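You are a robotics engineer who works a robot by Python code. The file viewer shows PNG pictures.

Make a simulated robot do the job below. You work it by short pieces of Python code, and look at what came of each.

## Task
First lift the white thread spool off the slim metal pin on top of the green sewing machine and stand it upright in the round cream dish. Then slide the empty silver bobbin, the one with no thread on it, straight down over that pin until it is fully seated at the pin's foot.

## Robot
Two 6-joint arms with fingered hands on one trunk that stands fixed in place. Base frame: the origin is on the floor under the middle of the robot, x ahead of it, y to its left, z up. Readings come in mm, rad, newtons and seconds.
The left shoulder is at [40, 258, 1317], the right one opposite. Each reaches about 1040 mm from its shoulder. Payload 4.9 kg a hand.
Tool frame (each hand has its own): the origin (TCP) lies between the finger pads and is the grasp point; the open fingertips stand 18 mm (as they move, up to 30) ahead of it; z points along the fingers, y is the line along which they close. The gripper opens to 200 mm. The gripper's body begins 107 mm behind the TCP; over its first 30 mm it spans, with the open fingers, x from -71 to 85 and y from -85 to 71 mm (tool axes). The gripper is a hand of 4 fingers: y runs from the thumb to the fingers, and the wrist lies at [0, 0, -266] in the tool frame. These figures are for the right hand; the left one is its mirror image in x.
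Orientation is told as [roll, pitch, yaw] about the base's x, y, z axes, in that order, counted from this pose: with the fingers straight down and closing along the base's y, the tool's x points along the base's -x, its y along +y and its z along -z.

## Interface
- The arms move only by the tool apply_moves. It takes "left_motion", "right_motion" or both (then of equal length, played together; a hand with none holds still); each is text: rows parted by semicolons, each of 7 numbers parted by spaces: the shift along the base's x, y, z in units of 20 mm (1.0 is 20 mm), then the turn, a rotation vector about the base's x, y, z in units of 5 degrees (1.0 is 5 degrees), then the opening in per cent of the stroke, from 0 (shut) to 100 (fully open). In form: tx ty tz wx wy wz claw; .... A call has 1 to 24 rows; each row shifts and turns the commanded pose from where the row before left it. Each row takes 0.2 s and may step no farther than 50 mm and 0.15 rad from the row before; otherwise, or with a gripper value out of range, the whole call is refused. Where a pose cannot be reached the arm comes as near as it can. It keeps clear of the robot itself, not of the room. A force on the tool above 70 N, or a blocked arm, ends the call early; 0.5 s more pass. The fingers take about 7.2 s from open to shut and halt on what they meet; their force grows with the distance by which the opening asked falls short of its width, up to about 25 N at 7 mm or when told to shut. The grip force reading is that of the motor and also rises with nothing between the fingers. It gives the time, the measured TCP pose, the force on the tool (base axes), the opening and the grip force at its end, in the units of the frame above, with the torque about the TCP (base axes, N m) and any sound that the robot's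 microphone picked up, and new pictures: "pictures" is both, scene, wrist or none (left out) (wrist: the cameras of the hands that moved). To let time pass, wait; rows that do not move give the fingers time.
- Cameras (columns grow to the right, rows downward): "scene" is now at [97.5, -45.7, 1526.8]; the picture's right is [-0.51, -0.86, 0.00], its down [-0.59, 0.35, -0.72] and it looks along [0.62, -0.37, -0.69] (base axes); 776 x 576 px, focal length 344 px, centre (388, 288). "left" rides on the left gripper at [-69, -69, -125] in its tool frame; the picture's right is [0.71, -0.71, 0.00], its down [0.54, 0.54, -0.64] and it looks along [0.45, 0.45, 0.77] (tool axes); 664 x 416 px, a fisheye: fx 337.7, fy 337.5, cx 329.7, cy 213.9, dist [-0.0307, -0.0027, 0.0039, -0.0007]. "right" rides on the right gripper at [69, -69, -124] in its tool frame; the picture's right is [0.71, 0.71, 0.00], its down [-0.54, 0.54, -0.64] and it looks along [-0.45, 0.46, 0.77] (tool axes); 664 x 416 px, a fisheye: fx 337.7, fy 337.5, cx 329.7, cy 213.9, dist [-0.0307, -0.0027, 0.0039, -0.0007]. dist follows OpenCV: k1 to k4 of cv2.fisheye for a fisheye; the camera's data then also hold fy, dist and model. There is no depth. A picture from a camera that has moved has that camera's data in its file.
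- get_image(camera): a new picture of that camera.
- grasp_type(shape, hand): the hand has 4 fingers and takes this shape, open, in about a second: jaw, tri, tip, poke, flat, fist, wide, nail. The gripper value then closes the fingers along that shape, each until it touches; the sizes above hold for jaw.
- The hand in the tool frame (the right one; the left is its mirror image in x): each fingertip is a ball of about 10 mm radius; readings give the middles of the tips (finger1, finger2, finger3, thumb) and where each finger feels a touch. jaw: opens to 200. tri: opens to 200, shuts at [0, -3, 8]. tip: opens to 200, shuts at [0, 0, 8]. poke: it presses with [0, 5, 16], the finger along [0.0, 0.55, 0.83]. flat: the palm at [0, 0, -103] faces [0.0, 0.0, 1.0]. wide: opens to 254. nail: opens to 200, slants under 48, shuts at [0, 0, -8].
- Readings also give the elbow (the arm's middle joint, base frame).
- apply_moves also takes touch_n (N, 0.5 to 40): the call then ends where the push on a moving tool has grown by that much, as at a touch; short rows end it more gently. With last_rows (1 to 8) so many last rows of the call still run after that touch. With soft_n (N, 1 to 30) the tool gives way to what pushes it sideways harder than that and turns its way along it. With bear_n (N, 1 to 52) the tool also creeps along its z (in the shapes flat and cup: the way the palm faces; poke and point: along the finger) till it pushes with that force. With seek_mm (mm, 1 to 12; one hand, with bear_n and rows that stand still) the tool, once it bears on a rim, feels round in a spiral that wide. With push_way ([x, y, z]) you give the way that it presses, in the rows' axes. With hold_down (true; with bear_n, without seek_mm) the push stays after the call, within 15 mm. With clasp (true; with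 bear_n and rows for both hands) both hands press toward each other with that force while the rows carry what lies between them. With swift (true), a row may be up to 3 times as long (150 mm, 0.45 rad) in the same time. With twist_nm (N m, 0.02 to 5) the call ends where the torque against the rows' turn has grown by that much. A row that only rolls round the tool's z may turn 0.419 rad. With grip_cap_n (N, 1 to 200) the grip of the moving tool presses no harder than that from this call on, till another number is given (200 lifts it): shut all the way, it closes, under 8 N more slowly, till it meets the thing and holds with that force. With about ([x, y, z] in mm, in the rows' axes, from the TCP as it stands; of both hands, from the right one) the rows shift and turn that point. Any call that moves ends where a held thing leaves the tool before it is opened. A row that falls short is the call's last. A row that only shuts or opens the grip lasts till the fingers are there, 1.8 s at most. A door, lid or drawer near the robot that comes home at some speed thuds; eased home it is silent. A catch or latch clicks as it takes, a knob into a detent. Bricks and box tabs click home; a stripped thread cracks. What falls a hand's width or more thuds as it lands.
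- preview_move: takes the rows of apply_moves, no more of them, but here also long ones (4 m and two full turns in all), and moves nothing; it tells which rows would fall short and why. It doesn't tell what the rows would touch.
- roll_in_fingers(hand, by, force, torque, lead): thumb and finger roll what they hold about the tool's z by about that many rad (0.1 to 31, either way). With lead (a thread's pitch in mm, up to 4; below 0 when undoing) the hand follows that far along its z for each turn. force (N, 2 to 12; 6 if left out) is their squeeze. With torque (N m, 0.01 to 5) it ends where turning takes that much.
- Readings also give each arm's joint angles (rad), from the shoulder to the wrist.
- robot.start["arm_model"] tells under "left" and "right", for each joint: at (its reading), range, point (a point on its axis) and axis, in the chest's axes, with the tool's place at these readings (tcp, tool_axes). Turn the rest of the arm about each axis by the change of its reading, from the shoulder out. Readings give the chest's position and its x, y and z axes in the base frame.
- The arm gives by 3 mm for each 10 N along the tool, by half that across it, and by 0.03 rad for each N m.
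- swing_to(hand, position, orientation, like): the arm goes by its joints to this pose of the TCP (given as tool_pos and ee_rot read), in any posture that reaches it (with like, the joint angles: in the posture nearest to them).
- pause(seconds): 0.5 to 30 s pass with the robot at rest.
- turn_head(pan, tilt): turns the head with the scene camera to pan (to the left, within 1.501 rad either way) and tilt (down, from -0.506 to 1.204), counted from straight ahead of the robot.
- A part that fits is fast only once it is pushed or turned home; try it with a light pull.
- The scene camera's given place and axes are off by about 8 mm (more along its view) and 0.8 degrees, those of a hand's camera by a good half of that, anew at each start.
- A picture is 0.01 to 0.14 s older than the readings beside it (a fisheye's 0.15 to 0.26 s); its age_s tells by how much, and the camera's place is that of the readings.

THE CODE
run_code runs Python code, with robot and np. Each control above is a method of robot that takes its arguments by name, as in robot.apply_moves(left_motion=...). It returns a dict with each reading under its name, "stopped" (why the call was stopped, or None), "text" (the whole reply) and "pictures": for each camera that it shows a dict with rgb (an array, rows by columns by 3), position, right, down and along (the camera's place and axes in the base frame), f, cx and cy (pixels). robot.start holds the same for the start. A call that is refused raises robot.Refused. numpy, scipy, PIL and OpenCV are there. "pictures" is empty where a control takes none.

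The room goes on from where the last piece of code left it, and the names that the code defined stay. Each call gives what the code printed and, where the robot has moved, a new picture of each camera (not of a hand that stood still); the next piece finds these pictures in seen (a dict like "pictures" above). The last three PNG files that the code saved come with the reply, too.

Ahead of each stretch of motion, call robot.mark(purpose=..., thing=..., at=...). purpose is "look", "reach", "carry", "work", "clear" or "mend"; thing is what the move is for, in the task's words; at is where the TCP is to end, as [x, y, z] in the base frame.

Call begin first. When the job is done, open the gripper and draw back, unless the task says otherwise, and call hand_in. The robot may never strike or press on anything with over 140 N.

Request:
begin()

```text
The code runs in /workdir/runs/start0.
clock: 0.0
left_tool_pos: [327.9, 363.7, 1327.2]
left_ee_rot: [0.0, -0.001, 0.001]
left_contact_force: [-0.5, -0.3, -0.7]
left_torque: [0.04, 0.0, 0.02]
left_width: 200.1
left_grasp_force: 0.1
left_shape: jaw
left_fingertips: [[-110.1, 0.0, 7.9], [-0.2, 110.1, 7.8], [110.5, 0.3, 8.6], [-0.4, -110.6, 9.0]]
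left_joint angles: [0.422, 2.475, 0.0, 2.185, -1.164, 1.801, -1.768]
left_elbow: [-49.7, 488.8, 1598.3]
right_tool_pos: [405.4, -461.1, 1328.4]
right_ee_rot: [0.0, -0.001, -0.55]
right_contact_force: [0.0, 0.4, -0.4]
right_torque: [-0.01, 0.01, 0.01]
right_width: 199.9
right_grasp_force: 0.1
right_shape: jaw
right_fingertips: [[108.4, -0.2, 7.5], [0.4, 109.4, 8.5], [-109.1, 0.6, 7.8], [0.2, -110.4, 8.5]]
right_joint angles: [0.234, 2.306, 0.0, 1.902, -1.426, 1.922, 1.744]
right_elbow: [15.8, -533.7, 1567.9]
chest position: [0.3, 0.5, 1317.6]
chest axes: [[1.0, 0.0, 0.0], [0.0, 1.0, 0.0], [0.0, 0.0, 1.0]]
head pan, tilt: [-0.534, 0.761]
at 0 s; pictures: scene, right, left
```

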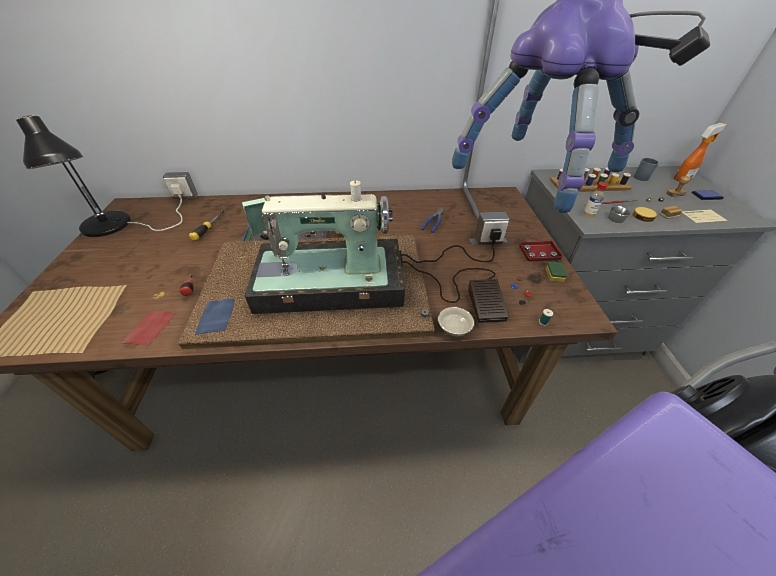

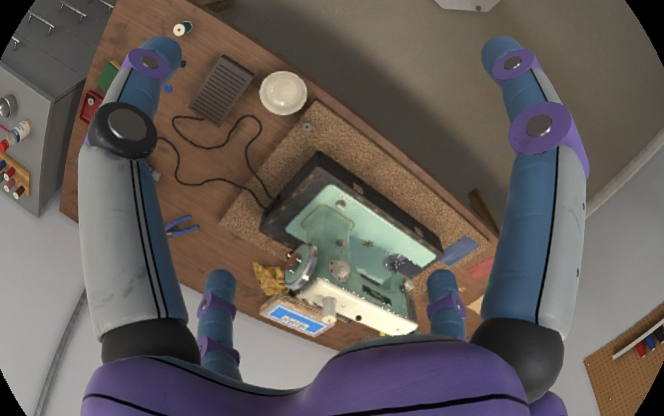

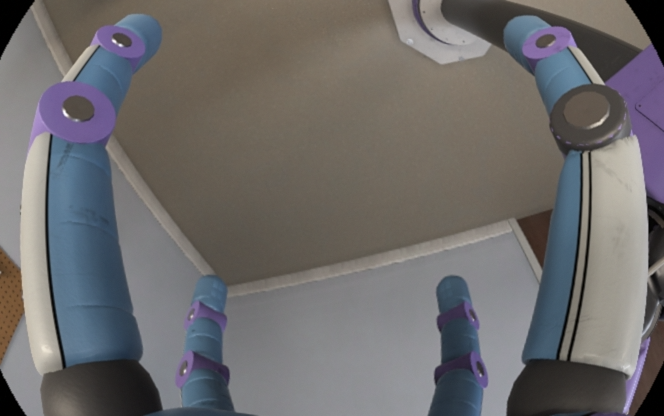

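```python
import cv2, json
from PIL import Image
S=robot.start
print(S.keys())
for k,v in S['pictures'].items():
    print(k,{a:b for a,b in v.items() if a!='rgb'})
print(json.dumps(S['arm_model']['right'],default=str))
def crop(p,x0,y0,x1,y1,s,name):
    im=p['rgb'] if isinstance(p,dict) else p
    c=cv2.resize(np.ascontiguousarray(im[y0:y1,x0:x1]),None,fx=s,fy=s,interpolation=cv2.INTER_CUBIC)
    Image.fromarray(c).save(name)
P0=S['pictures']
crop(P0['scene'],400,200,600,350,6,'a.png')
crop(P0['scene'],230,165,430,325,6,'b.png')
crop(P0['right'],230,200,450,350,5,'c.png')
```

```text
dict_keys(['stopped', 'text', 'clock', 'left_tool_pos', 'left_ee_rot', 'left_contact_force', 'left_torque', 'left_width', 'left_grasp_force', 'left_shape', 'left_fingertips', 'left_joint angles', 'left_elbow', 'right_tool_pos', 'right_ee_rot', 'right_contact_force', 'right_torque', 'right_width', 'right_grasp_force', 'right_shape', 'right_fingertips', 'right_joint angles', 'right_elbow', 'chest position', 'chest axes', 'head pan, tilt', 'pictures', 'arm_model'])
scene {'position': array([  97.5,  -45.7, 1526.8]), 'right': array([-0.5088, -0.8609,  0.    ]), 'down': array([-0.5938,  0.3509, -0.7241]), 'along': array([ 0.6234, -0.3684, -0.6897]), 'f': 343.8, 'cx': 388.0, 'cy': 288.0, 'age_s': 0.124}
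right {'position': array([ 309.3, -484.9, 1451.4]), 'right': array([-2.335e-01,  9.724e-01,  6.000e-04]), 'down': array([0.7455, 0.1787, 0.6421]), 'along': array([ 0.6243,  0.1503, -0.7666]), 'f': 337.7, 'cx': 329.7, 'cy': 213.9, 'fy': 337.5, 'dist': array([-0.0307, -0.0027,  0.0039, -0.0007]), 'model': 'fisheye', 'age_s': 0.198}
left {'position': array([ 398.3,  293.6, 1452.7]), 'right': array([-0.7076, -0.7066, -0.0014]), 'down': array([-0.5411,  0.5406,  0.6442]), 'along': array([-0.4544,  0.4567, -0.7649]), 'f': 337.7, 'cx': 329.7, 'cy': 213.9, 'fy': 337.5, 'dist': array([-0.0307, -0.0027,  0.0039, -0.0007]), 'model': 'fisheye', 'age_s': 0.225}
{"at": [0.23475, 2.30593, 0.0, 1.90241, -1.42663, 1.92161, 1.74289], "range": [[-1.15192, 2.96706], [-0.40143, 2.56563], [0.0, 0.0], [0.03491, 2.51327], [-2.86234, 2.86234], [-2.86234, 2.86234], [-3.00197, 3.00197]], "point": [[40.0, -181.7, 0.0], [40.0, -258.1, 0.0], [22.5, -341.2, 73.0], [13.7, -534.9, 251.0], [142.7, -527.2, 274.7], [405.3, -461.8, 276.7], [405.3, -461.8, 221.7]], "axis": [[0.0, -1.0, 0.0], [-0.9726, 0.0, -0.2326], [0.0, 0.0, 0.0], [-0.1725, 0.6707, 0.7214], [0.9704, 0.2415, 0.0076], [0.319, 0.8052, -0.4999], [-0.0001, 0.0004, -1.0]], "slides": [false, false, false, false, false, false, false], "tcp": [405.2, -461.7, 11.0], "tool_axes": [[-0.8529, 0.5221, 0.0003], [0.5221, 0.8529, 0.0003], [-0.0001, 0.0004, -1.0]]}
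at 0 s; pictures: a.png, b.png, c.png
```

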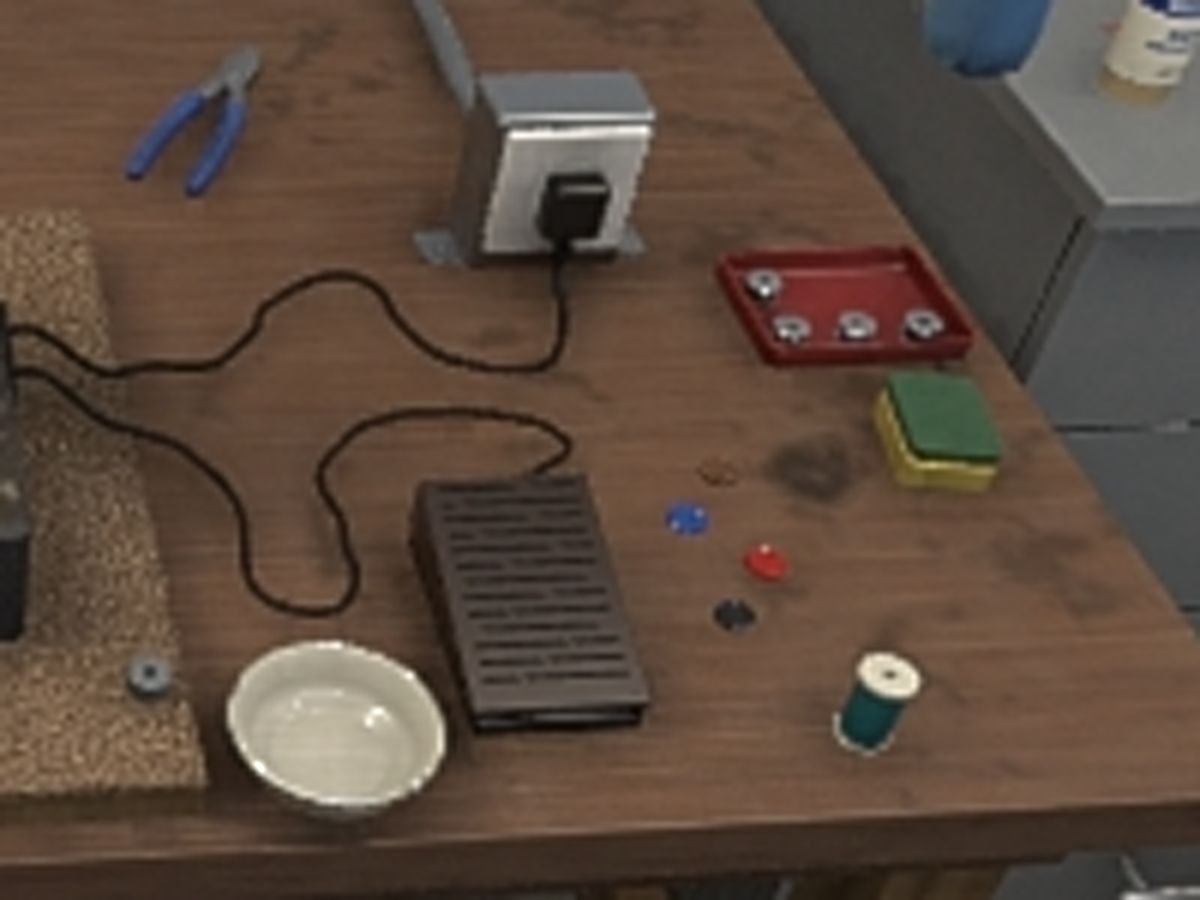

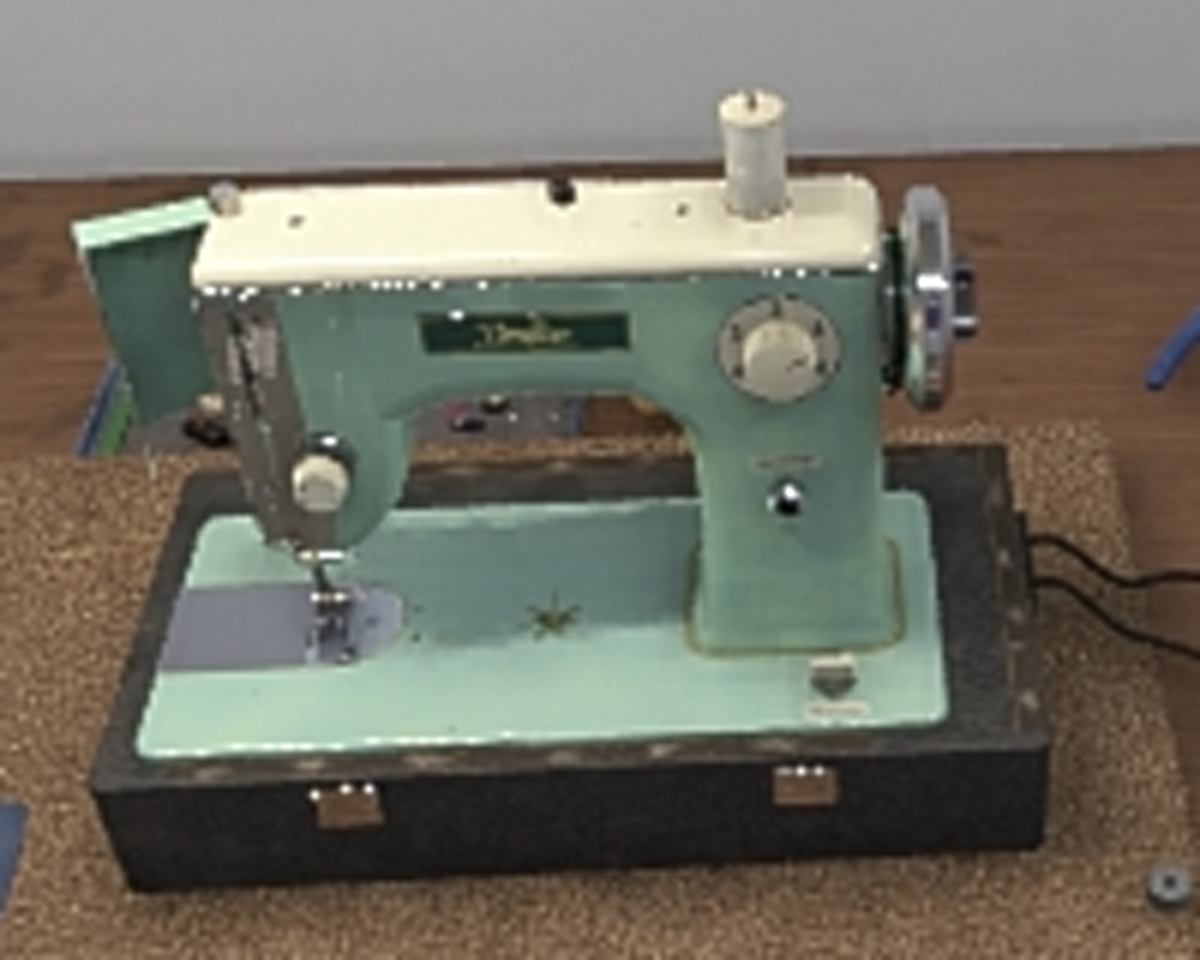

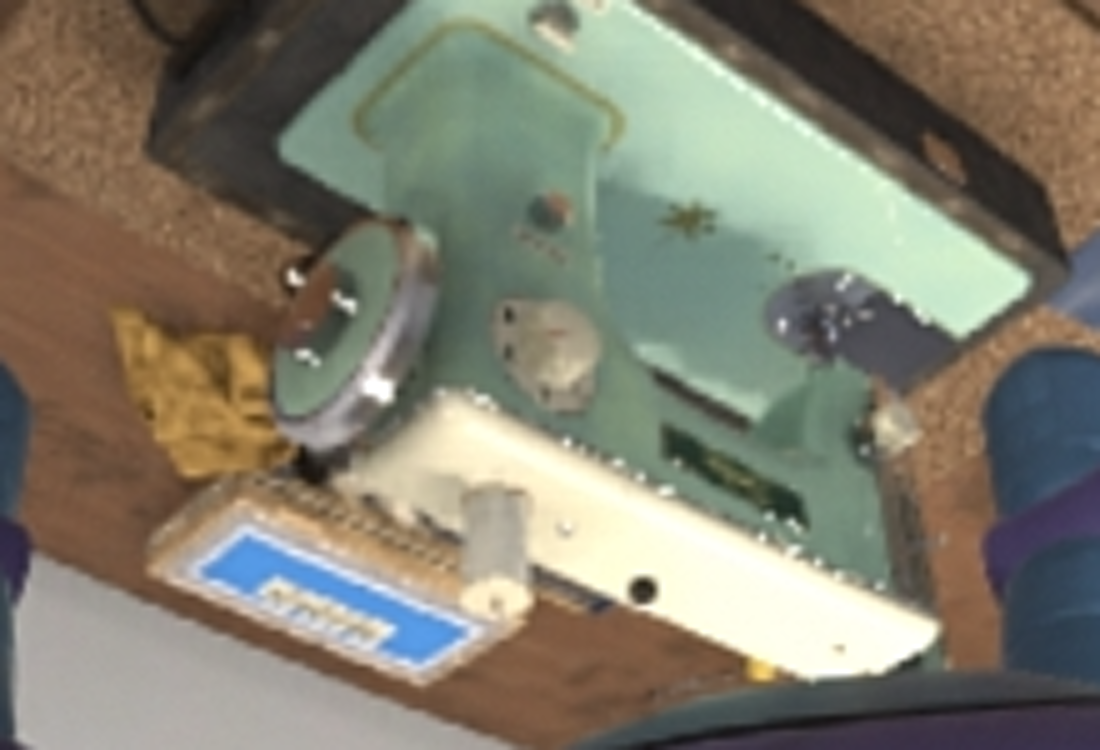

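```python
from scipy.spatial.transform import Rotation as Rot
from scipy.optimize import least_squares
def ray(p,u,v):
    if p.get('model')=='fisheye':
        K=np.array([[p['f'],0,p['cx']],[0,p['fy'],p['cy']],[0,0,1.]])
        xd=(u-p['cx'])/p['f']; yd=(v-p['cy'])/p['fy']; td=np.hypot(xd,yd); k=p['dist']; t=td
        for i in range(20):
            t=td/(1+k[0]*t**2+k[1]*t**4+k[2]*t**6+k[3]*t**8)
        s=np.sin(t)/max(td,1e-9)
        d=np.array([xd*s,yd*s,np.cos(t)])
    else:
        d=np.array([(u-p['cx'])/p['f'],(v-p['cy'])/p['f'],1.])
    w=d[0]*p['right']+d[1]*p['down']+d[2]*p['along']
    return np.array(p['position'],float),w/np.linalg.norm(w)
def proj(p,X):
    X=np.asarray(X,float); d=X-p['position']
    x=d@p['right']; y=d@p['down']; z=d@p['along']
    if p.get('model')=='fisheye':
        r=np.hypot(x,y); t=np.arctan2(r,z); k=p['dist']
        td=t*(1+k[0]*t**2+k[1]*t**4+k[2]*t**6+k[3]*t**8)
        s=td/np.maximum(r,1e-9)
        return np.stack([p['cx']+p['f']*x*s,p['cy']+p['fy']*y*s],-1)
    return np.stack([p['cx']+p['f']*x/z,p['cy']+p['f']*y/z],-1)
def tri(obs):
    A=np.zeros((3,3));b=np.zeros(3);rs=[]
    for p,u,v in obs:
        o,d=ray(p,u,v);M=np.eye(3)-np.outer(d,d);A+=M;b+=M@o;rs.append((o,M))
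    X=np.linalg.solve(A,b)
    return X.round(1),[round(float(np.linalg.norm(M@(X-o))),1) for o,M in rs]
def onz(p,u,v,z):
    o,d=ray(p,u,v); return (o+d*(z-o[2])/d[2]).round(1)
def uc(x0,y0,s,u,v): return (x0+(u+.5)/s-.5,y0+(v+.5)/s-.5)
sc,rc=P0['scene'],P0['right']
print('spool top',tri([(sc,*uc(230,165,6,752,107)),(rc,*uc(230,200,5,496,597))]))
print('black knob',tri([(sc,*uc(230,165,6,561,187)),(rc,*uc(230,200,5,642,590))]))
print('star',tri([(sc,*uc(230,165,6,553,618)),(rc,*uc(230,200,5,688,218))]))
print('bobbin',tri([(sc,*uc(400,200,6,149,673)),(rc,307,126.5)]))
print('dish',tri([(sc,*uc(400,200,6,337,724)),(rc,283,92.5)]))
print('green spool',tri([(sc,*uc(400,200,6,888,675)),(rc,179,30)]))
print('blue button',tri([(sc,*uc(400,200,6,687,518)),(rc,168.5,89)]))
crop(rc,240,60,340,150,10,'a.png')
crop(sc,510,230,575,270,16,'b.png')
crop(sc,405,295,485,345,14,'c.png')
```

```text
spool top (array([ 797.6, -369.1, 1140.1]), [3.5, 3.5])
black knob (array([ 840.7, -300.8, 1102.5]), [4.7, 4.7])
star (array([ 838.8, -265.8,  889.1]), [3.3, 3.3])
bobbin (array([ 605. , -461.6,  819.8]), [2.1, 2.1])
dish (array([ 544.3, -524.2,  808.4]), [3.3, 3.3])
green spool (array([ 435.5, -755.3,  817.3]), [7.4, 7.4])
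blue button (array([ 577.1, -781. ,  791.5]), [6.7, 6.7])
at 0 s; pictures: a.png, b.png, c.png
```

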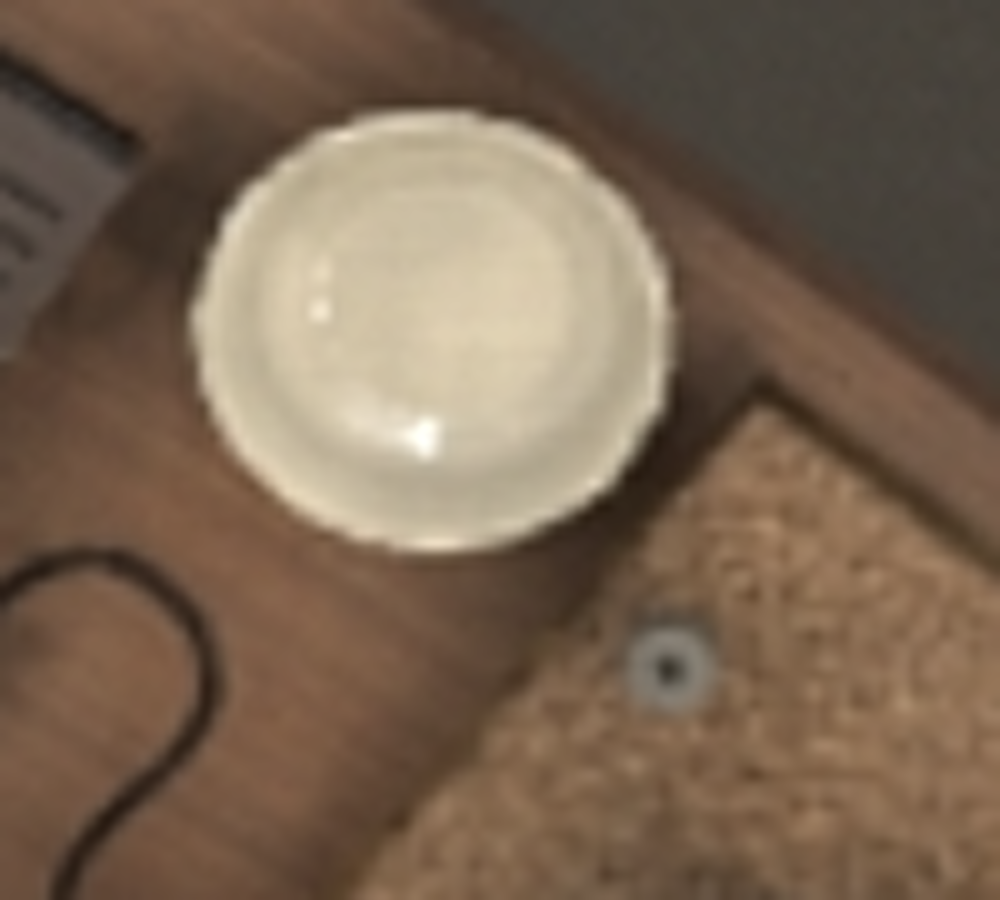

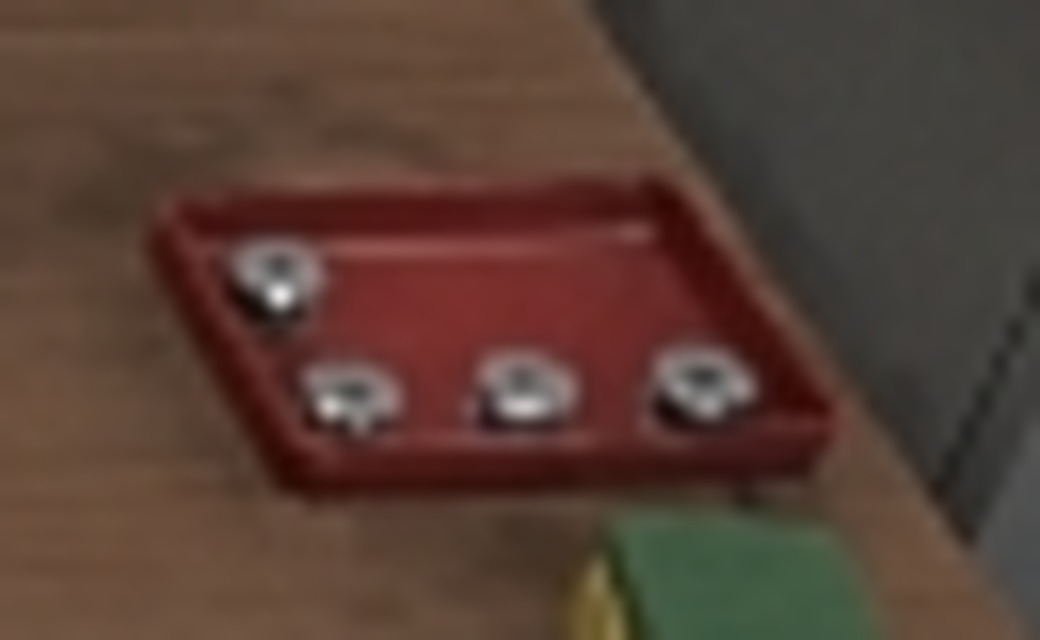

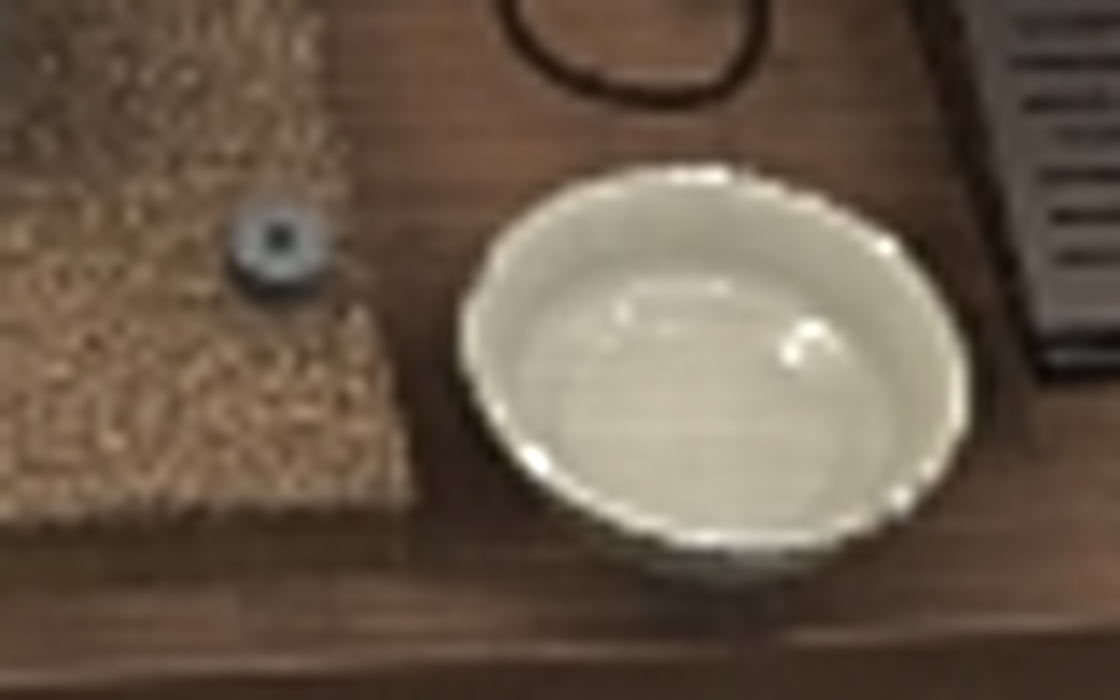

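```python
R0=np.diag([-1.,1,-1])
def Rof(e): return Rot.from_euler('xyz',e).as_matrix()@R0
def eof(R): return Rot.from_matrix(R@R0).as_euler('xyz')
last=S
LOG=[]
def pose(r=None):
    r=r or last
    return np.array(r['right_tool_pos'],float),Rof(r['right_ee_rot'])
def fmt(rows): return '; '.join(' '.join('%.4f'%x for x in r) for r in rows)
def mkrows(pts,R1=None,w0=None,w1=None,n=None,step=35.,R_start=None,ease=True,smooth=True,rot_span=(0,1),w_span=(0,1)):
    """pts: control points from the current position on (Bezier if smooth). widths in mm"""
    pts=np.array(pts,float)
    t=np.linspace(0,1,400)
    if smooth:
        from scipy.special import comb
        k=len(pts)-1
        C=sum(comb(k,i)*((1-t)**(k-i)*t**i)[:,None]*pts[i] for i in range(k+1))
    else:
        C=np.stack([np.interp(t,np.linspace(0,1,len(pts)),pts[:,j]) for j in range(3)],1)
    s=np.r_[0,np.cumsum(np.linalg.norm(np.diff(C,axis=0),axis=1))]; L=s[-1]
    Rs=R_start if R_start is not None else pose()[1]
    rv=np.zeros(3) if R1 is None else Rot.from_matrix(R1@Rs.T).as_rotvec()
    if n is None: n=int(max(2,np.ceil(1.4*L/step),np.ceil(1.4*np.linalg.norm(rv)/0.12)))
    u=np.linspace(0,1,n+1)
    if ease: u=0.25*u+0.75*(3*u**2-2*u**3)
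    Pp=np.stack([np.interp(u*L,s,C[:,j]) for j in range(3)],1) if L>1e-6 else np.repeat(pts[:1],n+1,0)
    ur=np.clip((u-rot_span[0])/(rot_span[1]-rot_span[0]),0,1)
    uw=np.clip((np.linspace(0,1,n+1)-w_span[0])/(w_span[1]-w_span[0]),0,1)
    rows=[]
    for i in range(n):
        w=w1 if w0 is None else w0+(w1-w0)*uw[i+1]
        rows.append([*((Pp[i+1]-Pp[i])/20),*(np.degrees(rv*(ur[i+1]-ur[i]))/5),w/2])
    return rows
def show(r):
    print('stopped',r['stopped'])
    for k in ['clock','right_tool_pos','right_ee_rot','right_contact_force','right_torque','right_width','right_grasp_force','right_fingertips','right_joint angles']:
        print(' ',k,r.get(k))
    for k in r:
        if k not in S and k!='pictures': print(' ',k,r[k])
def go(rows,**kw):
    global last
    last=robot.apply_moves(right_motion=fmt(rows),**kw); LOG.append(last); show(last); return last
VIEWS={'start':(S['pictures']['right'],S)}
EG=[0,-np.radians(12),-0.55]; RG=Rof(EG); print(RG.round(3))
p,R=pose()
for e in ([0,0,-0.55],EG):
    Rg=Rof(e); rv=np.degrees(Rot.from_matrix(Rg@R.T).as_rotvec())/5
    W=np.array([p,[798,-369,1210],[798,-369,1100],[798,-369,1210],[600,-490,1100],[544,-524,820],[605,-462,820]])
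    rows=[[*((W[i+1]-W[i])/20),*(rv if i==0 else [0,0,0]),30] for i in range(len(W)-1)]
    print(e,robot.preview_move(right_motion=fmt(rows))['text'])
g=robot.get_image(camera='right'); print(g.keys()); print(g['text'])
```

```text
[[-0.834  0.523  0.177]
 [ 0.511  0.853 -0.109]
 [-0.208  0.    -0.978]]
[0, 0, -0.55] right hand would fall short: row 1, 2, 3, 4, 6 (row 1: joint 2 at its end (1 is at the shoulder); short by 329.0 mm and 0.0 rad; another posture of the arm reaches the last pose)
right fingertips at the last pose, as now bent (base frame): [[512.0, -406.0, 812.0], [662.0, -370.0, 811.0], [698.0, -520.0, 811.0], [547.0, -556.0, 811.0]]
[0, np.float64(-0.20943951023931956), -0.55] right hand would fall short: row 1, 2, 3, 4, 6 (row 1: joint 2 at its end (1 is at the shoulder); short by 327.0 mm and 0.157 rad; another posture of the arm reaches the last pose)
right fingertips at the last pose, as now bent (base frame): [[515.0, -408.0, 789.0], [663.0, -371.0, 812.0], [697.0, -519.0, 834.0], [549.0, -557.0, 812.0]]
dict_keys(['stopped', 'text', 'taken', 'pictures'])
taken
at 0 s; pictures: scene
```

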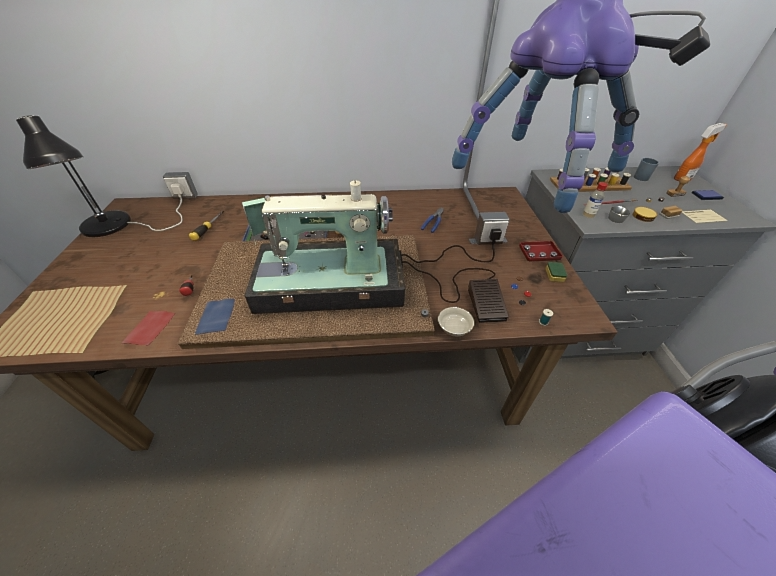

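```python
AM=S['arm_model']['right']; CH=np.array(S['chest position'])
q0=np.array(AM['at']); RNG=np.array(AM['range']); PT=np.array(AM['point']); AX=np.array(AM['axis'])
def fk(q,full=False):
    Rr=np.eye(3); t=np.zeros(3); pts=[]
    for i in range(7):
        pts.append(Rr@PT[i]+t+CH)
        if np.linalg.norm(AX[i])<.5: continue
        Ri=Rot.from_rotvec(AX[i]/np.linalg.norm(AX[i])*(q[i]-q0[i])).as_matrix()
        ti=PT[i]-Ri@PT[i]
        t=Rr@ti+t; Rr=Rr@Ri
    out=(Rr@np.array(AM['tcp'])+t+CH, Rr@np.array(AM['tool_axes']).T)
    return (*out,np.array(pts)) if full else out
IDX=[0,1,3,4,5,6]
def ik(p,R,qi,bounded=True):
    def f(x):
        q=np.zeros(7);q[IDX]=x;a,b=fk(q)
        return np.r_[a-p,300*Rot.from_matrix(b@R.T).as_rotvec()]
    x0=np.array(qi)[IDX]
    if bounded:
        r=least_squares(f,np.clip(x0,RNG[IDX,0]+1e-4,RNG[IDX,1]-1e-4),bounds=(RNG[IDX,0],RNG[IDX,1]))
    else: r=least_squares(f,x0)
    q=np.zeros(7);q[IDX]=r.x
    return q,np.linalg.norm(r.fun)
rng=np.random.default_rng(0)
def allik(p,R,n=25):
    sol=[]
    for i in range(n):
        q,e=ik(np.array(p,float),R,rng.uniform(RNG[:,0],RNG[:,1]))
        if e<.5 and not any(np.abs(q-s).max()<.02 for s in sol): sol.append(q)
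    return sol
for nm,pp,RR in [('start',p,R),('above',[798,-369,1210],RG),('foot',[798,-369,1090],RG),('dish',[544,-524,820],RG),('bob',[605,-462,820],RG)]:
    print(nm)
    for q in allik(pp,RR): print('  ',q.round(2),'elbow',fk(q,True)[2][3].round(0))
```

```text
start
   [ 0.24  2.31  0.    1.9  -1.43  1.92  1.75] elbow [  14. -535. 1568.]
above
   [1.35 0.12 0.   0.83 1.97 2.65 0.87] elbow [ 409. -304. 1268.]
   [ 1.35  0.12  0.    0.83  1.04 -2.65 -0.07] elbow [ 409. -304. 1268.]
foot
   [1.12 0.13 0.   0.95 2.19 2.41 1.08] elbow [ 388. -306. 1187.]
   [ 1.12  0.13  0.    0.95  0.88 -2.41 -0.23] elbow [ 388. -306. 1187.]
dish
   [ 0.1   0.7   0.    1.67  1.21 -1.91 -0.35] elbow [ 100. -499. 1037.]
   [-1.06  2.44  0.    1.67 -1.37  0.36  2.59] elbow [ 304. -499. 1429.]
   [-1.06  2.44  0.    1.67  1.95 -0.36 -0.37] elbow [ 304. -499. 1429.]
bob
   [0.28 0.44 0.   1.55 2.79 2.04 1.41] elbow [ 167. -416. 1003.]
   [ 0.28  0.44  0.    1.55  1.01 -2.04 -0.36] elbow [ 167. -416. 1003.]
at 0 s; pictures: none, as the robot has not moved
```

```python
qs=np.array(S['right_joint angles'])
for tilt in (12,16,20):
  for yaw in (-0.55,-0.3):
    Rg=Rof([0,-np.radians(tilt),yaw])
    print(tilt,yaw,[ (ik(np.array(pp,float),Rg,[1.35,0.12,0,0.83,1.04,-2.65,-0.07])[0].round(2),round(ik(np.array(pp,float),Rg,[1.35,0.12,0,0.83,1.04,-2.65,-0.07])[1],1)) for pp in ([798,-369,1210],[720,-400,1230],[660,-450,1180])])
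Rg=Rof([0,-np.radians(16),-0.5])
for tgt in ([720,-400,1230],[680,-450,1230],[740,-450,1250]):
  for like in ([1.35,0.12,0,0.83,1.04,-2.65,-0.07],[1.35,0.12,0,0.83,1.97,2.65,0.87]):
    qe,e=ik(np.array(tgt,float),Rg,like); print(tgt,qe.round(2),round(e,1))
    a=p;b=np.array(tgt,float)
    for u in np.linspace(0,1,9):
        x,Rx=fk(qs+(qe-qs)*u); tt=np.clip((x-a)@(b-a)/((b-a)@(b-a)),0,1)
        print('    ',x.round(0),Rx[:,2].round(2),round(np.linalg.norm(x-a-tt*(b-a))))
```

```text
12 -0.55 [(array([ 1.35,  0.12,  0.  ,  0.83,  1.04, -2.65, -0.07]), np.float64(0.0)), (array([ 1.26,  0.2 ,  0.  ,  1.02,  1.28, -2.86,  0.08]), np.float64(55.3)), (array([ 0.83,  0.51,  0.  ,  1.59,  1.74, -2.86,  0.23]), np.float64(67.1))]
12 -0.3 [(array([ 1.33,  0.15,  0.  ,  0.87,  1.11, -2.65, -0.3 ]), np.float64(0.0)), (array([ 1.23,  0.23,  0.  ,  1.08,  1.37, -2.86, -0.14]), np.float64(54.2)), (array([ 0.82,  0.55,  0.  ,  1.61,  1.85, -2.86,  0.03]), np.float64(58.9))]
16 -0.55 [(array([ 1.28,  0.12,  0.  ,  0.96,  1.  , -2.63, -0.09]), np.float64(0.0)), (array([ 1.15,  0.21,  0.  ,  1.23,  1.27, -2.86,  0.08]), np.float64(49.0)), (array([ 0.81,  0.5 ,  0.  ,  1.64,  1.69, -2.86,  0.22]), np.float64(55.3))]
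16 -0.3 [(array([ 1.26,  0.15,  0.  ,  0.99,  1.09, -2.63, -0.32]), np.float64(0.0)), (array([ 1.12,  0.25,  0.  ,  1.28,  1.41, -2.86, -0.12]), np.float64(46.2)), (array([ 0.8 ,  0.55,  0.  ,  1.66,  1.82, -2.86,  0.04]), np.float64(44.6))]
20 -0.55 [(array([ 1.22,  0.11,  0.  ,  1.06,  0.94, -2.59, -0.12]), np.float64(0.0)), (array([ 1.08,  0.2 ,  0.  ,  1.36,  1.25, -2.86,  0.08]), np.float64(39.7)), (array([ 0.79,  0.48,  0.  ,  1.69,  1.63, -2.86,  0.21]), np.float64(43.4))]
20 -0.3 [(array([ 1.2 ,  0.15,  0.  ,  1.1 ,  1.04, -2.58, -0.35]), np.float64(0.0)), (array([ 1.06,  0.27,  0.  ,  1.41,  1.42, -2.86, -0.1 ]), np.float64(35.4)), (array([ 0.79,  0.54,  0.  ,  1.7 ,  1.79, -2.86,  0.04]), np.float64(30.3))]
[720, -400, 1230] [ 1.15  0.22  0.    1.24  1.3  -2.86  0.04] 48.5
     [ 405. -461. 1328.] [-0.  0. -1.] 0
     [ 536. -421. 1399.] [ 0.54  0.41 -0.74] 108
     [ 616. -445. 1555.] [ 0.84  0.54 -0.07] 280
     [ 636. -580. 1673.] [0.84 0.19 0.51] 421
     [ 648. -748. 1641.] [ 0.74 -0.39  0.55] 482
     [ 693. -815. 1482.] [ 0.7  -0.71  0.08] 453
     [ 746. -729. 1312.] [ 0.65 -0.58 -0.48] 335
     [ 764. -562. 1221.] [ 0.49 -0.28 -0.83] 168
     [ 760. -409. 1216.] [ 0.31 -0.14 -0.94] 44
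[720, -400, 1230] [1.15 0.22 0.   1.24 1.85 2.86 0.59] 48.5
     [ 405. -461. 1328.] [-0.  0. -1.] 0
     [ 377. -360. 1392.] [-0.06  0.64 -0.76] 123
     [ 324. -339. 1521.] [-0.26  0.94 -0.2 ] 242
     [ 258. -434. 1629.] [-0.58  0.74  0.35] 336
     [ 230. -607. 1639.] [-0.83  0.14  0.54] 385
     [ 292. -763. 1536.] [-0.81 -0.51  0.28] 383
     [ 447. -800. 1376.] [-0.47 -0.85 -0.24] 345
     [ 635. -671. 1248.] [ 0.   -0.69 -0.72] 251
     [ 760. -409. 1216.] [ 0.31 -0.14 -0.94] 44
[680, -450, 1230] [ 0.99  0.41  0.    1.47  1.55 -2.86  0.08] 65.9
     [ 405. -461. 1328.] [-0.  0. -1.] 0
     [ 528. -405. 1387.] [ 0.5   0.42 -0.76] 110
     [ 609. -408. 1534.] [ 0.8   0.59 -0.13] 267
     [ 637. -524. 1656.] [0.85 0.27 0.44] 392
     [ 651. -686. 1641.] [ 0.81 -0.29  0.52] 442
     [ 683. -767. 1499.] [ 0.78 -0.62  0.1 ] 403
     [ 714. -714. 1332.] [ 0.72 -0.54 -0.44] 285
     [ 718. -586. 1230.] [ 0.55 -0.27 -0.79] 142
     [ 717. -469. 1204.] [ 0.38 -0.12 -0.92] 49
[680, -450, 1230] [0.99 0.41 0.   1.47 2.1  2.86 0.63] 65.9
     [ 405. -461. 1328.] [-0.  0. -1.] 0
     [ 368. -347. 1386.] [-0.11  0.64 -0.76] 133
     [ 311. -318. 1518.] [-0.32  0.93 -0.19] 256
     [ 246. -411. 1636.] [-0.62  0.7   0.37] 350
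     [ 221. -590. 1658.] [-0.81  0.08  0.58] 399
     [ 280. -757. 1562.] [-0.74 -0.58  0.34] 397
     [ 423. -812. 1398.] [-0.38 -0.91 -0.19] 358
     [ 598. -705. 1255.] [ 0.1  -0.71 -0.7 ] 251
     [ 717. -469. 1204.] [ 0.38 -0.12 -0.92] 49
[740, -450, 1250] [ 1.27  0.28  0.    1.07  1.31 -2.86 -0.02] 24.5
     [ 405. -461. 1328.] [-0.  0. -1.] 0
     [ 537. -430. 1414.] [ 0.56  0.4  -0.72] 117
     [ 611. -470. 1585.] [ 0.86  0.51 -0.03] 297
     [ 616. -623. 1707.] [0.83 0.12 0.55] 448
     [ 617. -803. 1669.] [ 0.69 -0.47  0.56] 514
     [ 663. -875. 1502.] [ 0.64 -0.77  0.06] 478
     [ 727. -786. 1330.] [ 0.61 -0.61 -0.51] 344
     [ 758. -613. 1244.] [ 0.45 -0.28 -0.85] 164
     [ 762. -456. 1245.] [ 0.26 -0.14 -0.96] 24
[740, -450, 1250] [1.27 0.28 0.   1.07 1.86 2.86 0.53] 24.5
     [ 405. -461. 1328.] [-0.  0. -1.] 0
     [ 380. -366. 1403.] [-0.03  0.65 -0.76] 124
     [ 325. -351. 1540.] [-0.21  0.96 -0.2 ] 252
     [ 250. -452. 1650.] [-0.55  0.77  0.34] 357
     [ 211. -631. 1657.] [-0.84  0.18  0.51] 418
     [ 266. -792. 1549.] [-0.86 -0.46  0.24] 422
     [ 424. -836. 1390.] [-0.54 -0.8  -0.28] 380
     [ 622. -713. 1269.] [-0.06 -0.65 -0.75] 260
     [ 762. -456. 1245.] [ 0.26 -0.14 -0.96] 24
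at 0 s; pictures: none, as the robot has not moved
```

```python
AXn=np.array([a/np.linalg.norm(a) if np.linalg.norm(a)>.5 else a for a in AX])
KK=[np.array([[0,-a[2],a[1]],[a[2],0,-a[0]],[-a[1],a[0],0]]) for a in AXn]
TCP0=np.array(AM['tcp']);TA0=np.array(AM['tool_axes']).T
def fk(q,full=False):
    Rr=np.eye(3); t=np.zeros(3); pts=[]
    for i in range(7):
        if full: pts.append(Rr@PT[i]+t+CH)
        if i==2: continue
        a=q[i]-q0[i];K=KK[i];Ri=np.eye(3)+np.sin(a)*K+(1-np.cos(a))*K@K
        t=Rr@(PT[i]-Ri@PT[i])+t; Rr=Rr@Ri
    out=(Rr@TCP0+t+CH, Rr@TA0)
    return (*out,np.array(pts)) if full else out
from scipy.optimize import minimize
RG=Rof([0,-np.radians(20),-0.5]); pre=np.array([785,-362,1185.])
def swingstats(qe):
    F=[fk(qs+(qe-qs)*u) for u in np.linspace(0,1,13)]
    X=np.array([f[0] for f in F]);a,b=X[0],X[-1]
    tt=np.clip((X-a)@(b-a)/((b-a)@(b-a)),0,1)
    dev=np.linalg.norm(X-a-tt[:,None]*(b-a),axis=1).max()
    sink=min(a[2],b[2])-X[:,2].min()
    L=np.linalg.norm(np.diff(X,axis=0),axis=1).sum()
    ang=lambda A,B:np.arccos(np.clip((np.trace(A@B.T)-1)/2,-1,1))
    A=sum(ang(F[i][1],F[i+1][1]) for i in range(12))
    return dev,sink,L,A,np.linalg.norm(b-pre),ang(F[-1][1],RG),X,F
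def cost(x):
    q=np.zeros(7);q[IDX]=x
    dev,sink,L,A,L2,A2,X,F=swingstats(q)
    return L+L2+120*(A+A2)+5*max(0,dev-165)+5*max(0,sink-30)+5*max(0,1270-X[:,2].min())
res=[]
for i in range(8):
    lo=np.array([-0.5,0.1,0.8,-2.7,-2.6,-2.8]);hi=np.array([2,1.05,2.35,2.7,-0.7,2.8])
    r=minimize(cost,rng.uniform(lo,hi),bounds=list(zip(lo,hi)),method='SLSQP',options=dict(maxiter=80))
    q=np.zeros(7);q[IDX]=r.x;res.append((r.fun,q))
for c,q in sorted(res,key=lambda a:a[0])[:4]:
    st=swingstats(q);print(round(c),q.round(2),np.round(st[:6],2),st[6][-1].round(0),eof(st[7][-1][1]).round(2),st[7][-1][1][:,2].round(2))
q=sorted(res,key=lambda a:a[0])[0][1]
for f in swingstats(q)[7]: print(f[0].round(0),f[1][:,2].round(2))
print('q6 map, tilt 20')
for z in (1210,1150,1100,1000,900):
    print(z)
    for x in (800,750,700,650,600,550):
        o=[]
        for y in (-370,-420,-470,-520,-570):
            qq,e=ik(np.array([x,y,z],float),RG,[1.0,0.3,0,1.2,1.04,-2.4,-0.07]); o.append('%.2f'%qq[5] if e<.5 else ' --- ')
        print('  ',x,o)
```

```text
1139 [ 0.33  0.11  0.    1.66 -1.83 -0.7   1.14] [ 55.12   0.   436.26   2.9  115.03   1.99] [ 739. -424. 1270.] [ 2.41 -0.62 -2.79] [ 0.64 -0.48  0.61]
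1142 [-0.01  1.05  0.    2.25  0.03 -0.7   0.57] [140.31   0.   496.67   2.72 146.94   1.43] [ 666. -378. 1270.] [ 1.72 -0.78 -1.65] [0.99 0.03 0.11]
1142 [-0.01  1.05  0.    2.26  0.04 -0.7   0.56] [1.3988e+02 1.0000e-02 4.9656e+02 2.7200e+00 1.4725e+02 1.4300e+00] [ 666. -376. 1270.] [ 1.72 -0.79 -1.64] [0.99 0.03 0.11]
1145 [ 0.24  0.3   0.    1.67 -2.03 -0.7   1.54] [ 60.08   0.   430.4    2.71 140.72   2.08] [ 713. -448. 1270.] [ 2.58 -0.58 -2.74] [ 0.63 -0.31  0.71]
[ 405. -461. 1328.] [-0.  0. -1.]
[ 469. -474. 1304.] [ 0.21  0.09 -0.97]
[ 532. -476. 1287.] [ 0.4   0.2  -0.89]
[ 591. -473. 1278.] [ 0.58  0.3  -0.76]
[ 645. -466. 1277.] [ 0.73  0.37 -0.58]
[ 690. -460. 1282.] [ 0.84  0.4  -0.36]
[ 726. -456. 1290.] [ 0.91  0.39 -0.14]
[ 752. -454. 1298.] [0.94 0.33 0.08]
[ 767. -453. 1302.] [0.94 0.21 0.28]
[ 773. -453. 1302.] [0.9  0.06 0.44]
[ 770. -450. 1296.] [ 0.83 -0.11  0.54]
[ 758. -441. 1284.] [ 0.74 -0.3   0.6 ]
[ 739. -424. 1270.] [ 0.64 -0.48  0.61]
q6 map, tilt 20
1210
   800 ['-2.58', '-2.51', '-2.43', '-2.33', '-2.20']
   750 [' --- ', ' --- ', '-2.78', '-2.64', '-2.51']
   700 [' --- ', ' --- ', ' --- ', ' --- ', '-2.81']
   650 [' --- ', ' --- ', ' --- ', ' --- ', ' --- ']
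   600 [' --- ', ' --- ', ' --- ', ' --- ', ' --- ']
   550 [' --- ', ' --- ', ' --- ', ' --- ', '-2.86']
1150
   800 ['-2.46', '-2.40', '-2.33', '-2.24', '-2.13']
   750 ['-2.77', '-2.69', '-2.60', '-2.49', '-2.38']
   700 [' --- ', ' --- ', ' --- ', '-2.73', '-2.58']
   650 [' --- ', ' --- ', ' --- ', ' --- ', '-2.73']
   600 [' --- ', ' --- ', ' --- ', ' --- ', '-2.70']
   550 [' --- ', ' --- ', ' --- ', '-2.68', '-2.35']
1100
   800 ['-2.34', '-2.30', '-2.23', '-2.15', '-2.05']
   750 ['-2.59', '-2.53', '-2.45', '-2.36', '-2.27']
   700 [' --- ', '-2.79', '-2.66', '-2.54', '-2.42']
   650 [' --- ', ' --- ', ' --- ', '-2.67', '-2.51']
   600 [' --- ', ' --- ', ' --- ', '-2.65', '-2.44']
   550 [' --- ', ' --- ', '-2.78', '-2.38', '-2.09']
1000
   800 ['-2.09', '-2.05', '-2.00', '-1.93', '-1.84']
   750 ['-2.27', '-2.23', '-2.17', '-2.10', '-2.02']
   700 ['-2.43', '-2.38', '-2.31', '-2.22', '-2.13']
   650 ['-2.59', '-2.51', '-2.40', '-2.28', '-2.17']
   600 ['-2.76', '-2.60', '-2.42', '-2.25', '-2.11']
   550 [' --- ', '-2.59', '-2.31', '-2.05', '-1.82']
900
   800 ['-1.82', '-1.79', '-1.73', '-1.66', '-1.57']
   750 ['-1.97', '-1.94', '-1.89', '-1.83', '-1.75']
   700 ['-2.09', '-2.05', '-2.00', '-1.93', '-1.86']
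   650 ['-2.19', '-2.14', '-2.07', '-1.98', '-1.90']
   600 ['-2.27', '-2.19', '-2.09', '-1.97', '-1.86']
   550 ['-2.32', '-2.20', '-2.04', '-1.87', '-1.71']
at 0 s; pictures: none, as the robot has not moved
```

```python
for q6max in (-1.0,-1.3,-1.6):
    res=[]
    for i in range(5):
        lo=np.array([-0.5,0.1,0.8,-0.5,-2.6,-2.8]);hi=np.array([2,1.0,2.3,2.7,q6max,2.8])
        r=minimize(cost,rng.uniform(lo,hi),bounds=list(zip(lo,hi)),method='SLSQP',options=dict(maxiter=100))
        q=np.zeros(7);q[IDX]=r.x;res.append((r.fun,q))
    for c,q in sorted(res,key=lambda a:a[0])[:2]:
        st=swingstats(q);print(round(c),q.round(2),np.round(st[:6],2).tolist(),st[6][-1].round(0),eof(st[7][-1][1]).round(2),st[7][-1][1][:,2].round(2))
np.set_printoptions(suppress=True)
print()
for tg in ([640,-380,1230],[660,-370,1220],[620,-400,1240],[680,-380,1230],[650,-360,1190]):
  for tilt,yaw in ((60,0),(70,0),(80,0),(70,-0.25),(70,0.15)):
    Rg=Rof([0,-np.radians(tilt),yaw]); qe,e=ik(np.array(tg,float),Rg,[0.1,0.6,0,2.1,0.5,-1.2,0.])
    st=swingstats(qe);print(tg,tilt,yaw,qe.round(2),round(e,1),np.round(st[:6],2))
```

```text
1249 [ 0.16  1.    0.    2.3   0.4  -1.    0.31] [165.0, 9.3, 565.0, 2.98, 169.18, 1.31] [ 664. -381. 1302.] [ 1.57 -0.86 -1.62] [ 1.   -0.05  0.  ]
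1249 [ 0.15  1.    0.    2.3   0.4  -1.    0.31] [165.0, 9.33, 564.97, 2.98, 169.2, 1.31] [ 664. -382. 1302.] [ 1.57 -0.86 -1.62] [ 1.   -0.05  0.  ]
1418 [ 0.42  0.67  0.    2.3   0.62 -1.3   0.02] [165.0, 20.3, 642.68, 3.37, 213.79, 1.31] [ 669. -349. 1364.] [ 1.57 -0.84 -1.6 ] [ 1.   -0.04 -0.  ]
1418 [ 0.42  0.67  0.    2.3   0.62 -1.3   0.02] [165.0, 20.29, 642.67, 3.37, 213.86, 1.31] [ 669. -349. 1364.] [ 1.57 -0.84 -1.6 ] [ 1.   -0.04 -0.  ]
1566 [ 0.63  0.6   0.    2.3   0.74 -1.6   0.03] [165.0, 12.81, 700.49, 3.6, 277.79, 1.29] [ 654. -359. 1430.] [ 1.54 -0.88 -1.65] [ 0.99 -0.1  -0.02]
1566 [ 0.63  0.6   0.    2.3   0.74 -1.6   0.03] [165.0, 12.81, 700.49, 3.6, 277.81, 1.29] [ 654. -359. 1430.] [ 1.54 -0.88 -1.65] [ 0.99 -0.1  -0.02]

[640, -380, 1230] 60 0 [ 0.35  0.97  0.    2.25  1.18 -1.6  -0.53] 0.0 [259.4    0.   757.68   3.68 152.89   0.85]
[640, -380, 1230] 70 0 [ 0.12  1.27  0.    2.31  0.86 -1.14 -0.36] 0.0 [208.22   0.   616.49   3.14 152.89   1.  ]
[640, -380, 1230] 80 0 [-0.12  1.57  0.    2.34  0.31 -0.9   0.18] 1.9 [151.42   0.   493.58   2.65 151.51   1.15]
[640, -380, 1230] 70 -0.25 [ 0.31  0.52  0.    2.34  0.64 -1.76 -0.54] 0.0 [242.05   0.   738.93   3.92 152.89   0.91]
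[640, -380, 1230] 70 0.15 [ 0.02  1.57  0.    2.25  0.85 -0.76 -0.35] 13.0 [184.84   0.   556.65   2.82 143.11   1.06]
[660, -370, 1220] 60 0 [ 0.4   0.76  0.    2.21  1.11 -1.72 -0.62] 0.0 [266.57   0.   796.64   3.87 130.05   0.85]
[660, -370, 1220] 70 0 [ 0.23  0.9   0.    2.27  0.86 -1.33 -0.61] 0.0 [224.83   0.   683.85   3.49 130.05   1.  ]
[660, -370, 1220] 80 0 [ 0.07  0.98  0.    2.29  0.54 -1.02 -0.51] 0.0 [187.26   0.   591.07   3.24 130.05   1.15]
[660, -370, 1220] 70 -0.25 [ 0.33  0.38  0.    2.28  0.54 -1.72 -0.67] 0.0 [241.56   0.   752.97   4.02 130.05   0.91]
[660, -370, 1220] 70 0.15 [ 0.12  1.24  0.    2.22  0.96 -0.94 -0.65] 0.0 [207.1    0.   625.88   3.16 130.05   1.08]
[620, -400, 1240] 60 0 [ 0.16  1.57  0.    2.28  1.2  -1.11 -0.34] 3.0 [230.21   0.   645.66   3.09 175.96   0.85]
[620, -400, 1240] 70 0 [ 0.05  1.57  0.    2.33  0.83 -1.02 -0.12] 19.3 [195.93   0.   573.1    2.88 164.55   0.97]
[620, -400, 1240] 80 0 [-0.09  1.57  0.    2.36  0.37 -0.97  0.18] 26.9 [159.04   0.   506.48   2.7  158.58   1.13]
[620, -400, 1240] 70 -0.25 [ 0.25  0.85  0.    2.38  0.79 -1.7  -0.32] 0.0 [239.88   0.   704.53   3.65 178.03   0.91]
[620, -400, 1240] 70 0.15 [ 0.07  1.57  0.    2.25  0.95 -0.83 -0.39] 37.4 [195.25   0.   578.81   2.9  150.38   1.03]
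[680, -380, 1230] 60 0 [ 0.46  0.71  0.    2.14  1.11 -1.74 -0.68] 0.0 [274.67   0.   826.69   3.96 115.65   0.85]
[680, -380, 1230] 70 0 [ 0.3   0.83  0.    2.2   0.89 -1.36 -0.69] 0.0 [232.99   0.   715.31   3.6  115.65   1.  ]
[680, -380, 1230] 80 0 [ 0.15  0.9   0.    2.23  0.6  -1.04 -0.63] 0.0 [195.49   0.   619.99   3.34 115.65   1.15]
[680, -380, 1230] 70 -0.25 [ 0.39  0.39  0.    2.22  0.56 -1.71 -0.68] 0.0 [245.52   0.   767.75   4.04 115.65   0.91]
[680, -380, 1230] 70 0.15 [ 0.23  1.07  0.    2.15  1.05 -1.06 -0.8 ] 0.0 [223.89   0.   683.74   3.38 115.65   1.08]
[650, -360, 1190] 60 0 [ 0.31  0.75  0.    2.25  1.04 -1.65 -0.62] 0.0 [258.27   0.   772.19   3.78 135.11   0.85]
[650, -360, 1190] 70 0 [ 0.14  0.88  0.    2.3   0.77 -1.28 -0.6 ] 0.0 [218.81   0.   664.73   3.44 135.11   1.  ]
[650, -360, 1190] 80 0 [-0.01  0.92  0.    2.31  0.44 -0.99 -0.51] 0.0 [183.8    0.   581.05   3.23 135.11   1.15]
[650, -360, 1190] 70 -0.25 [ 0.24  0.32  0.    2.31  0.45 -1.65 -0.72] 0.0 [235.74   0.   736.39   4.   135.11   0.91]
[650, -360, 1190] 70 0.15 [ 0.03  1.25  0.    2.26  0.84 -0.89 -0.57] 0.0 [197.61   0.   597.54   3.06 135.11   1.08]
at 0 s; pictures: none, as the robot has not moved
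```

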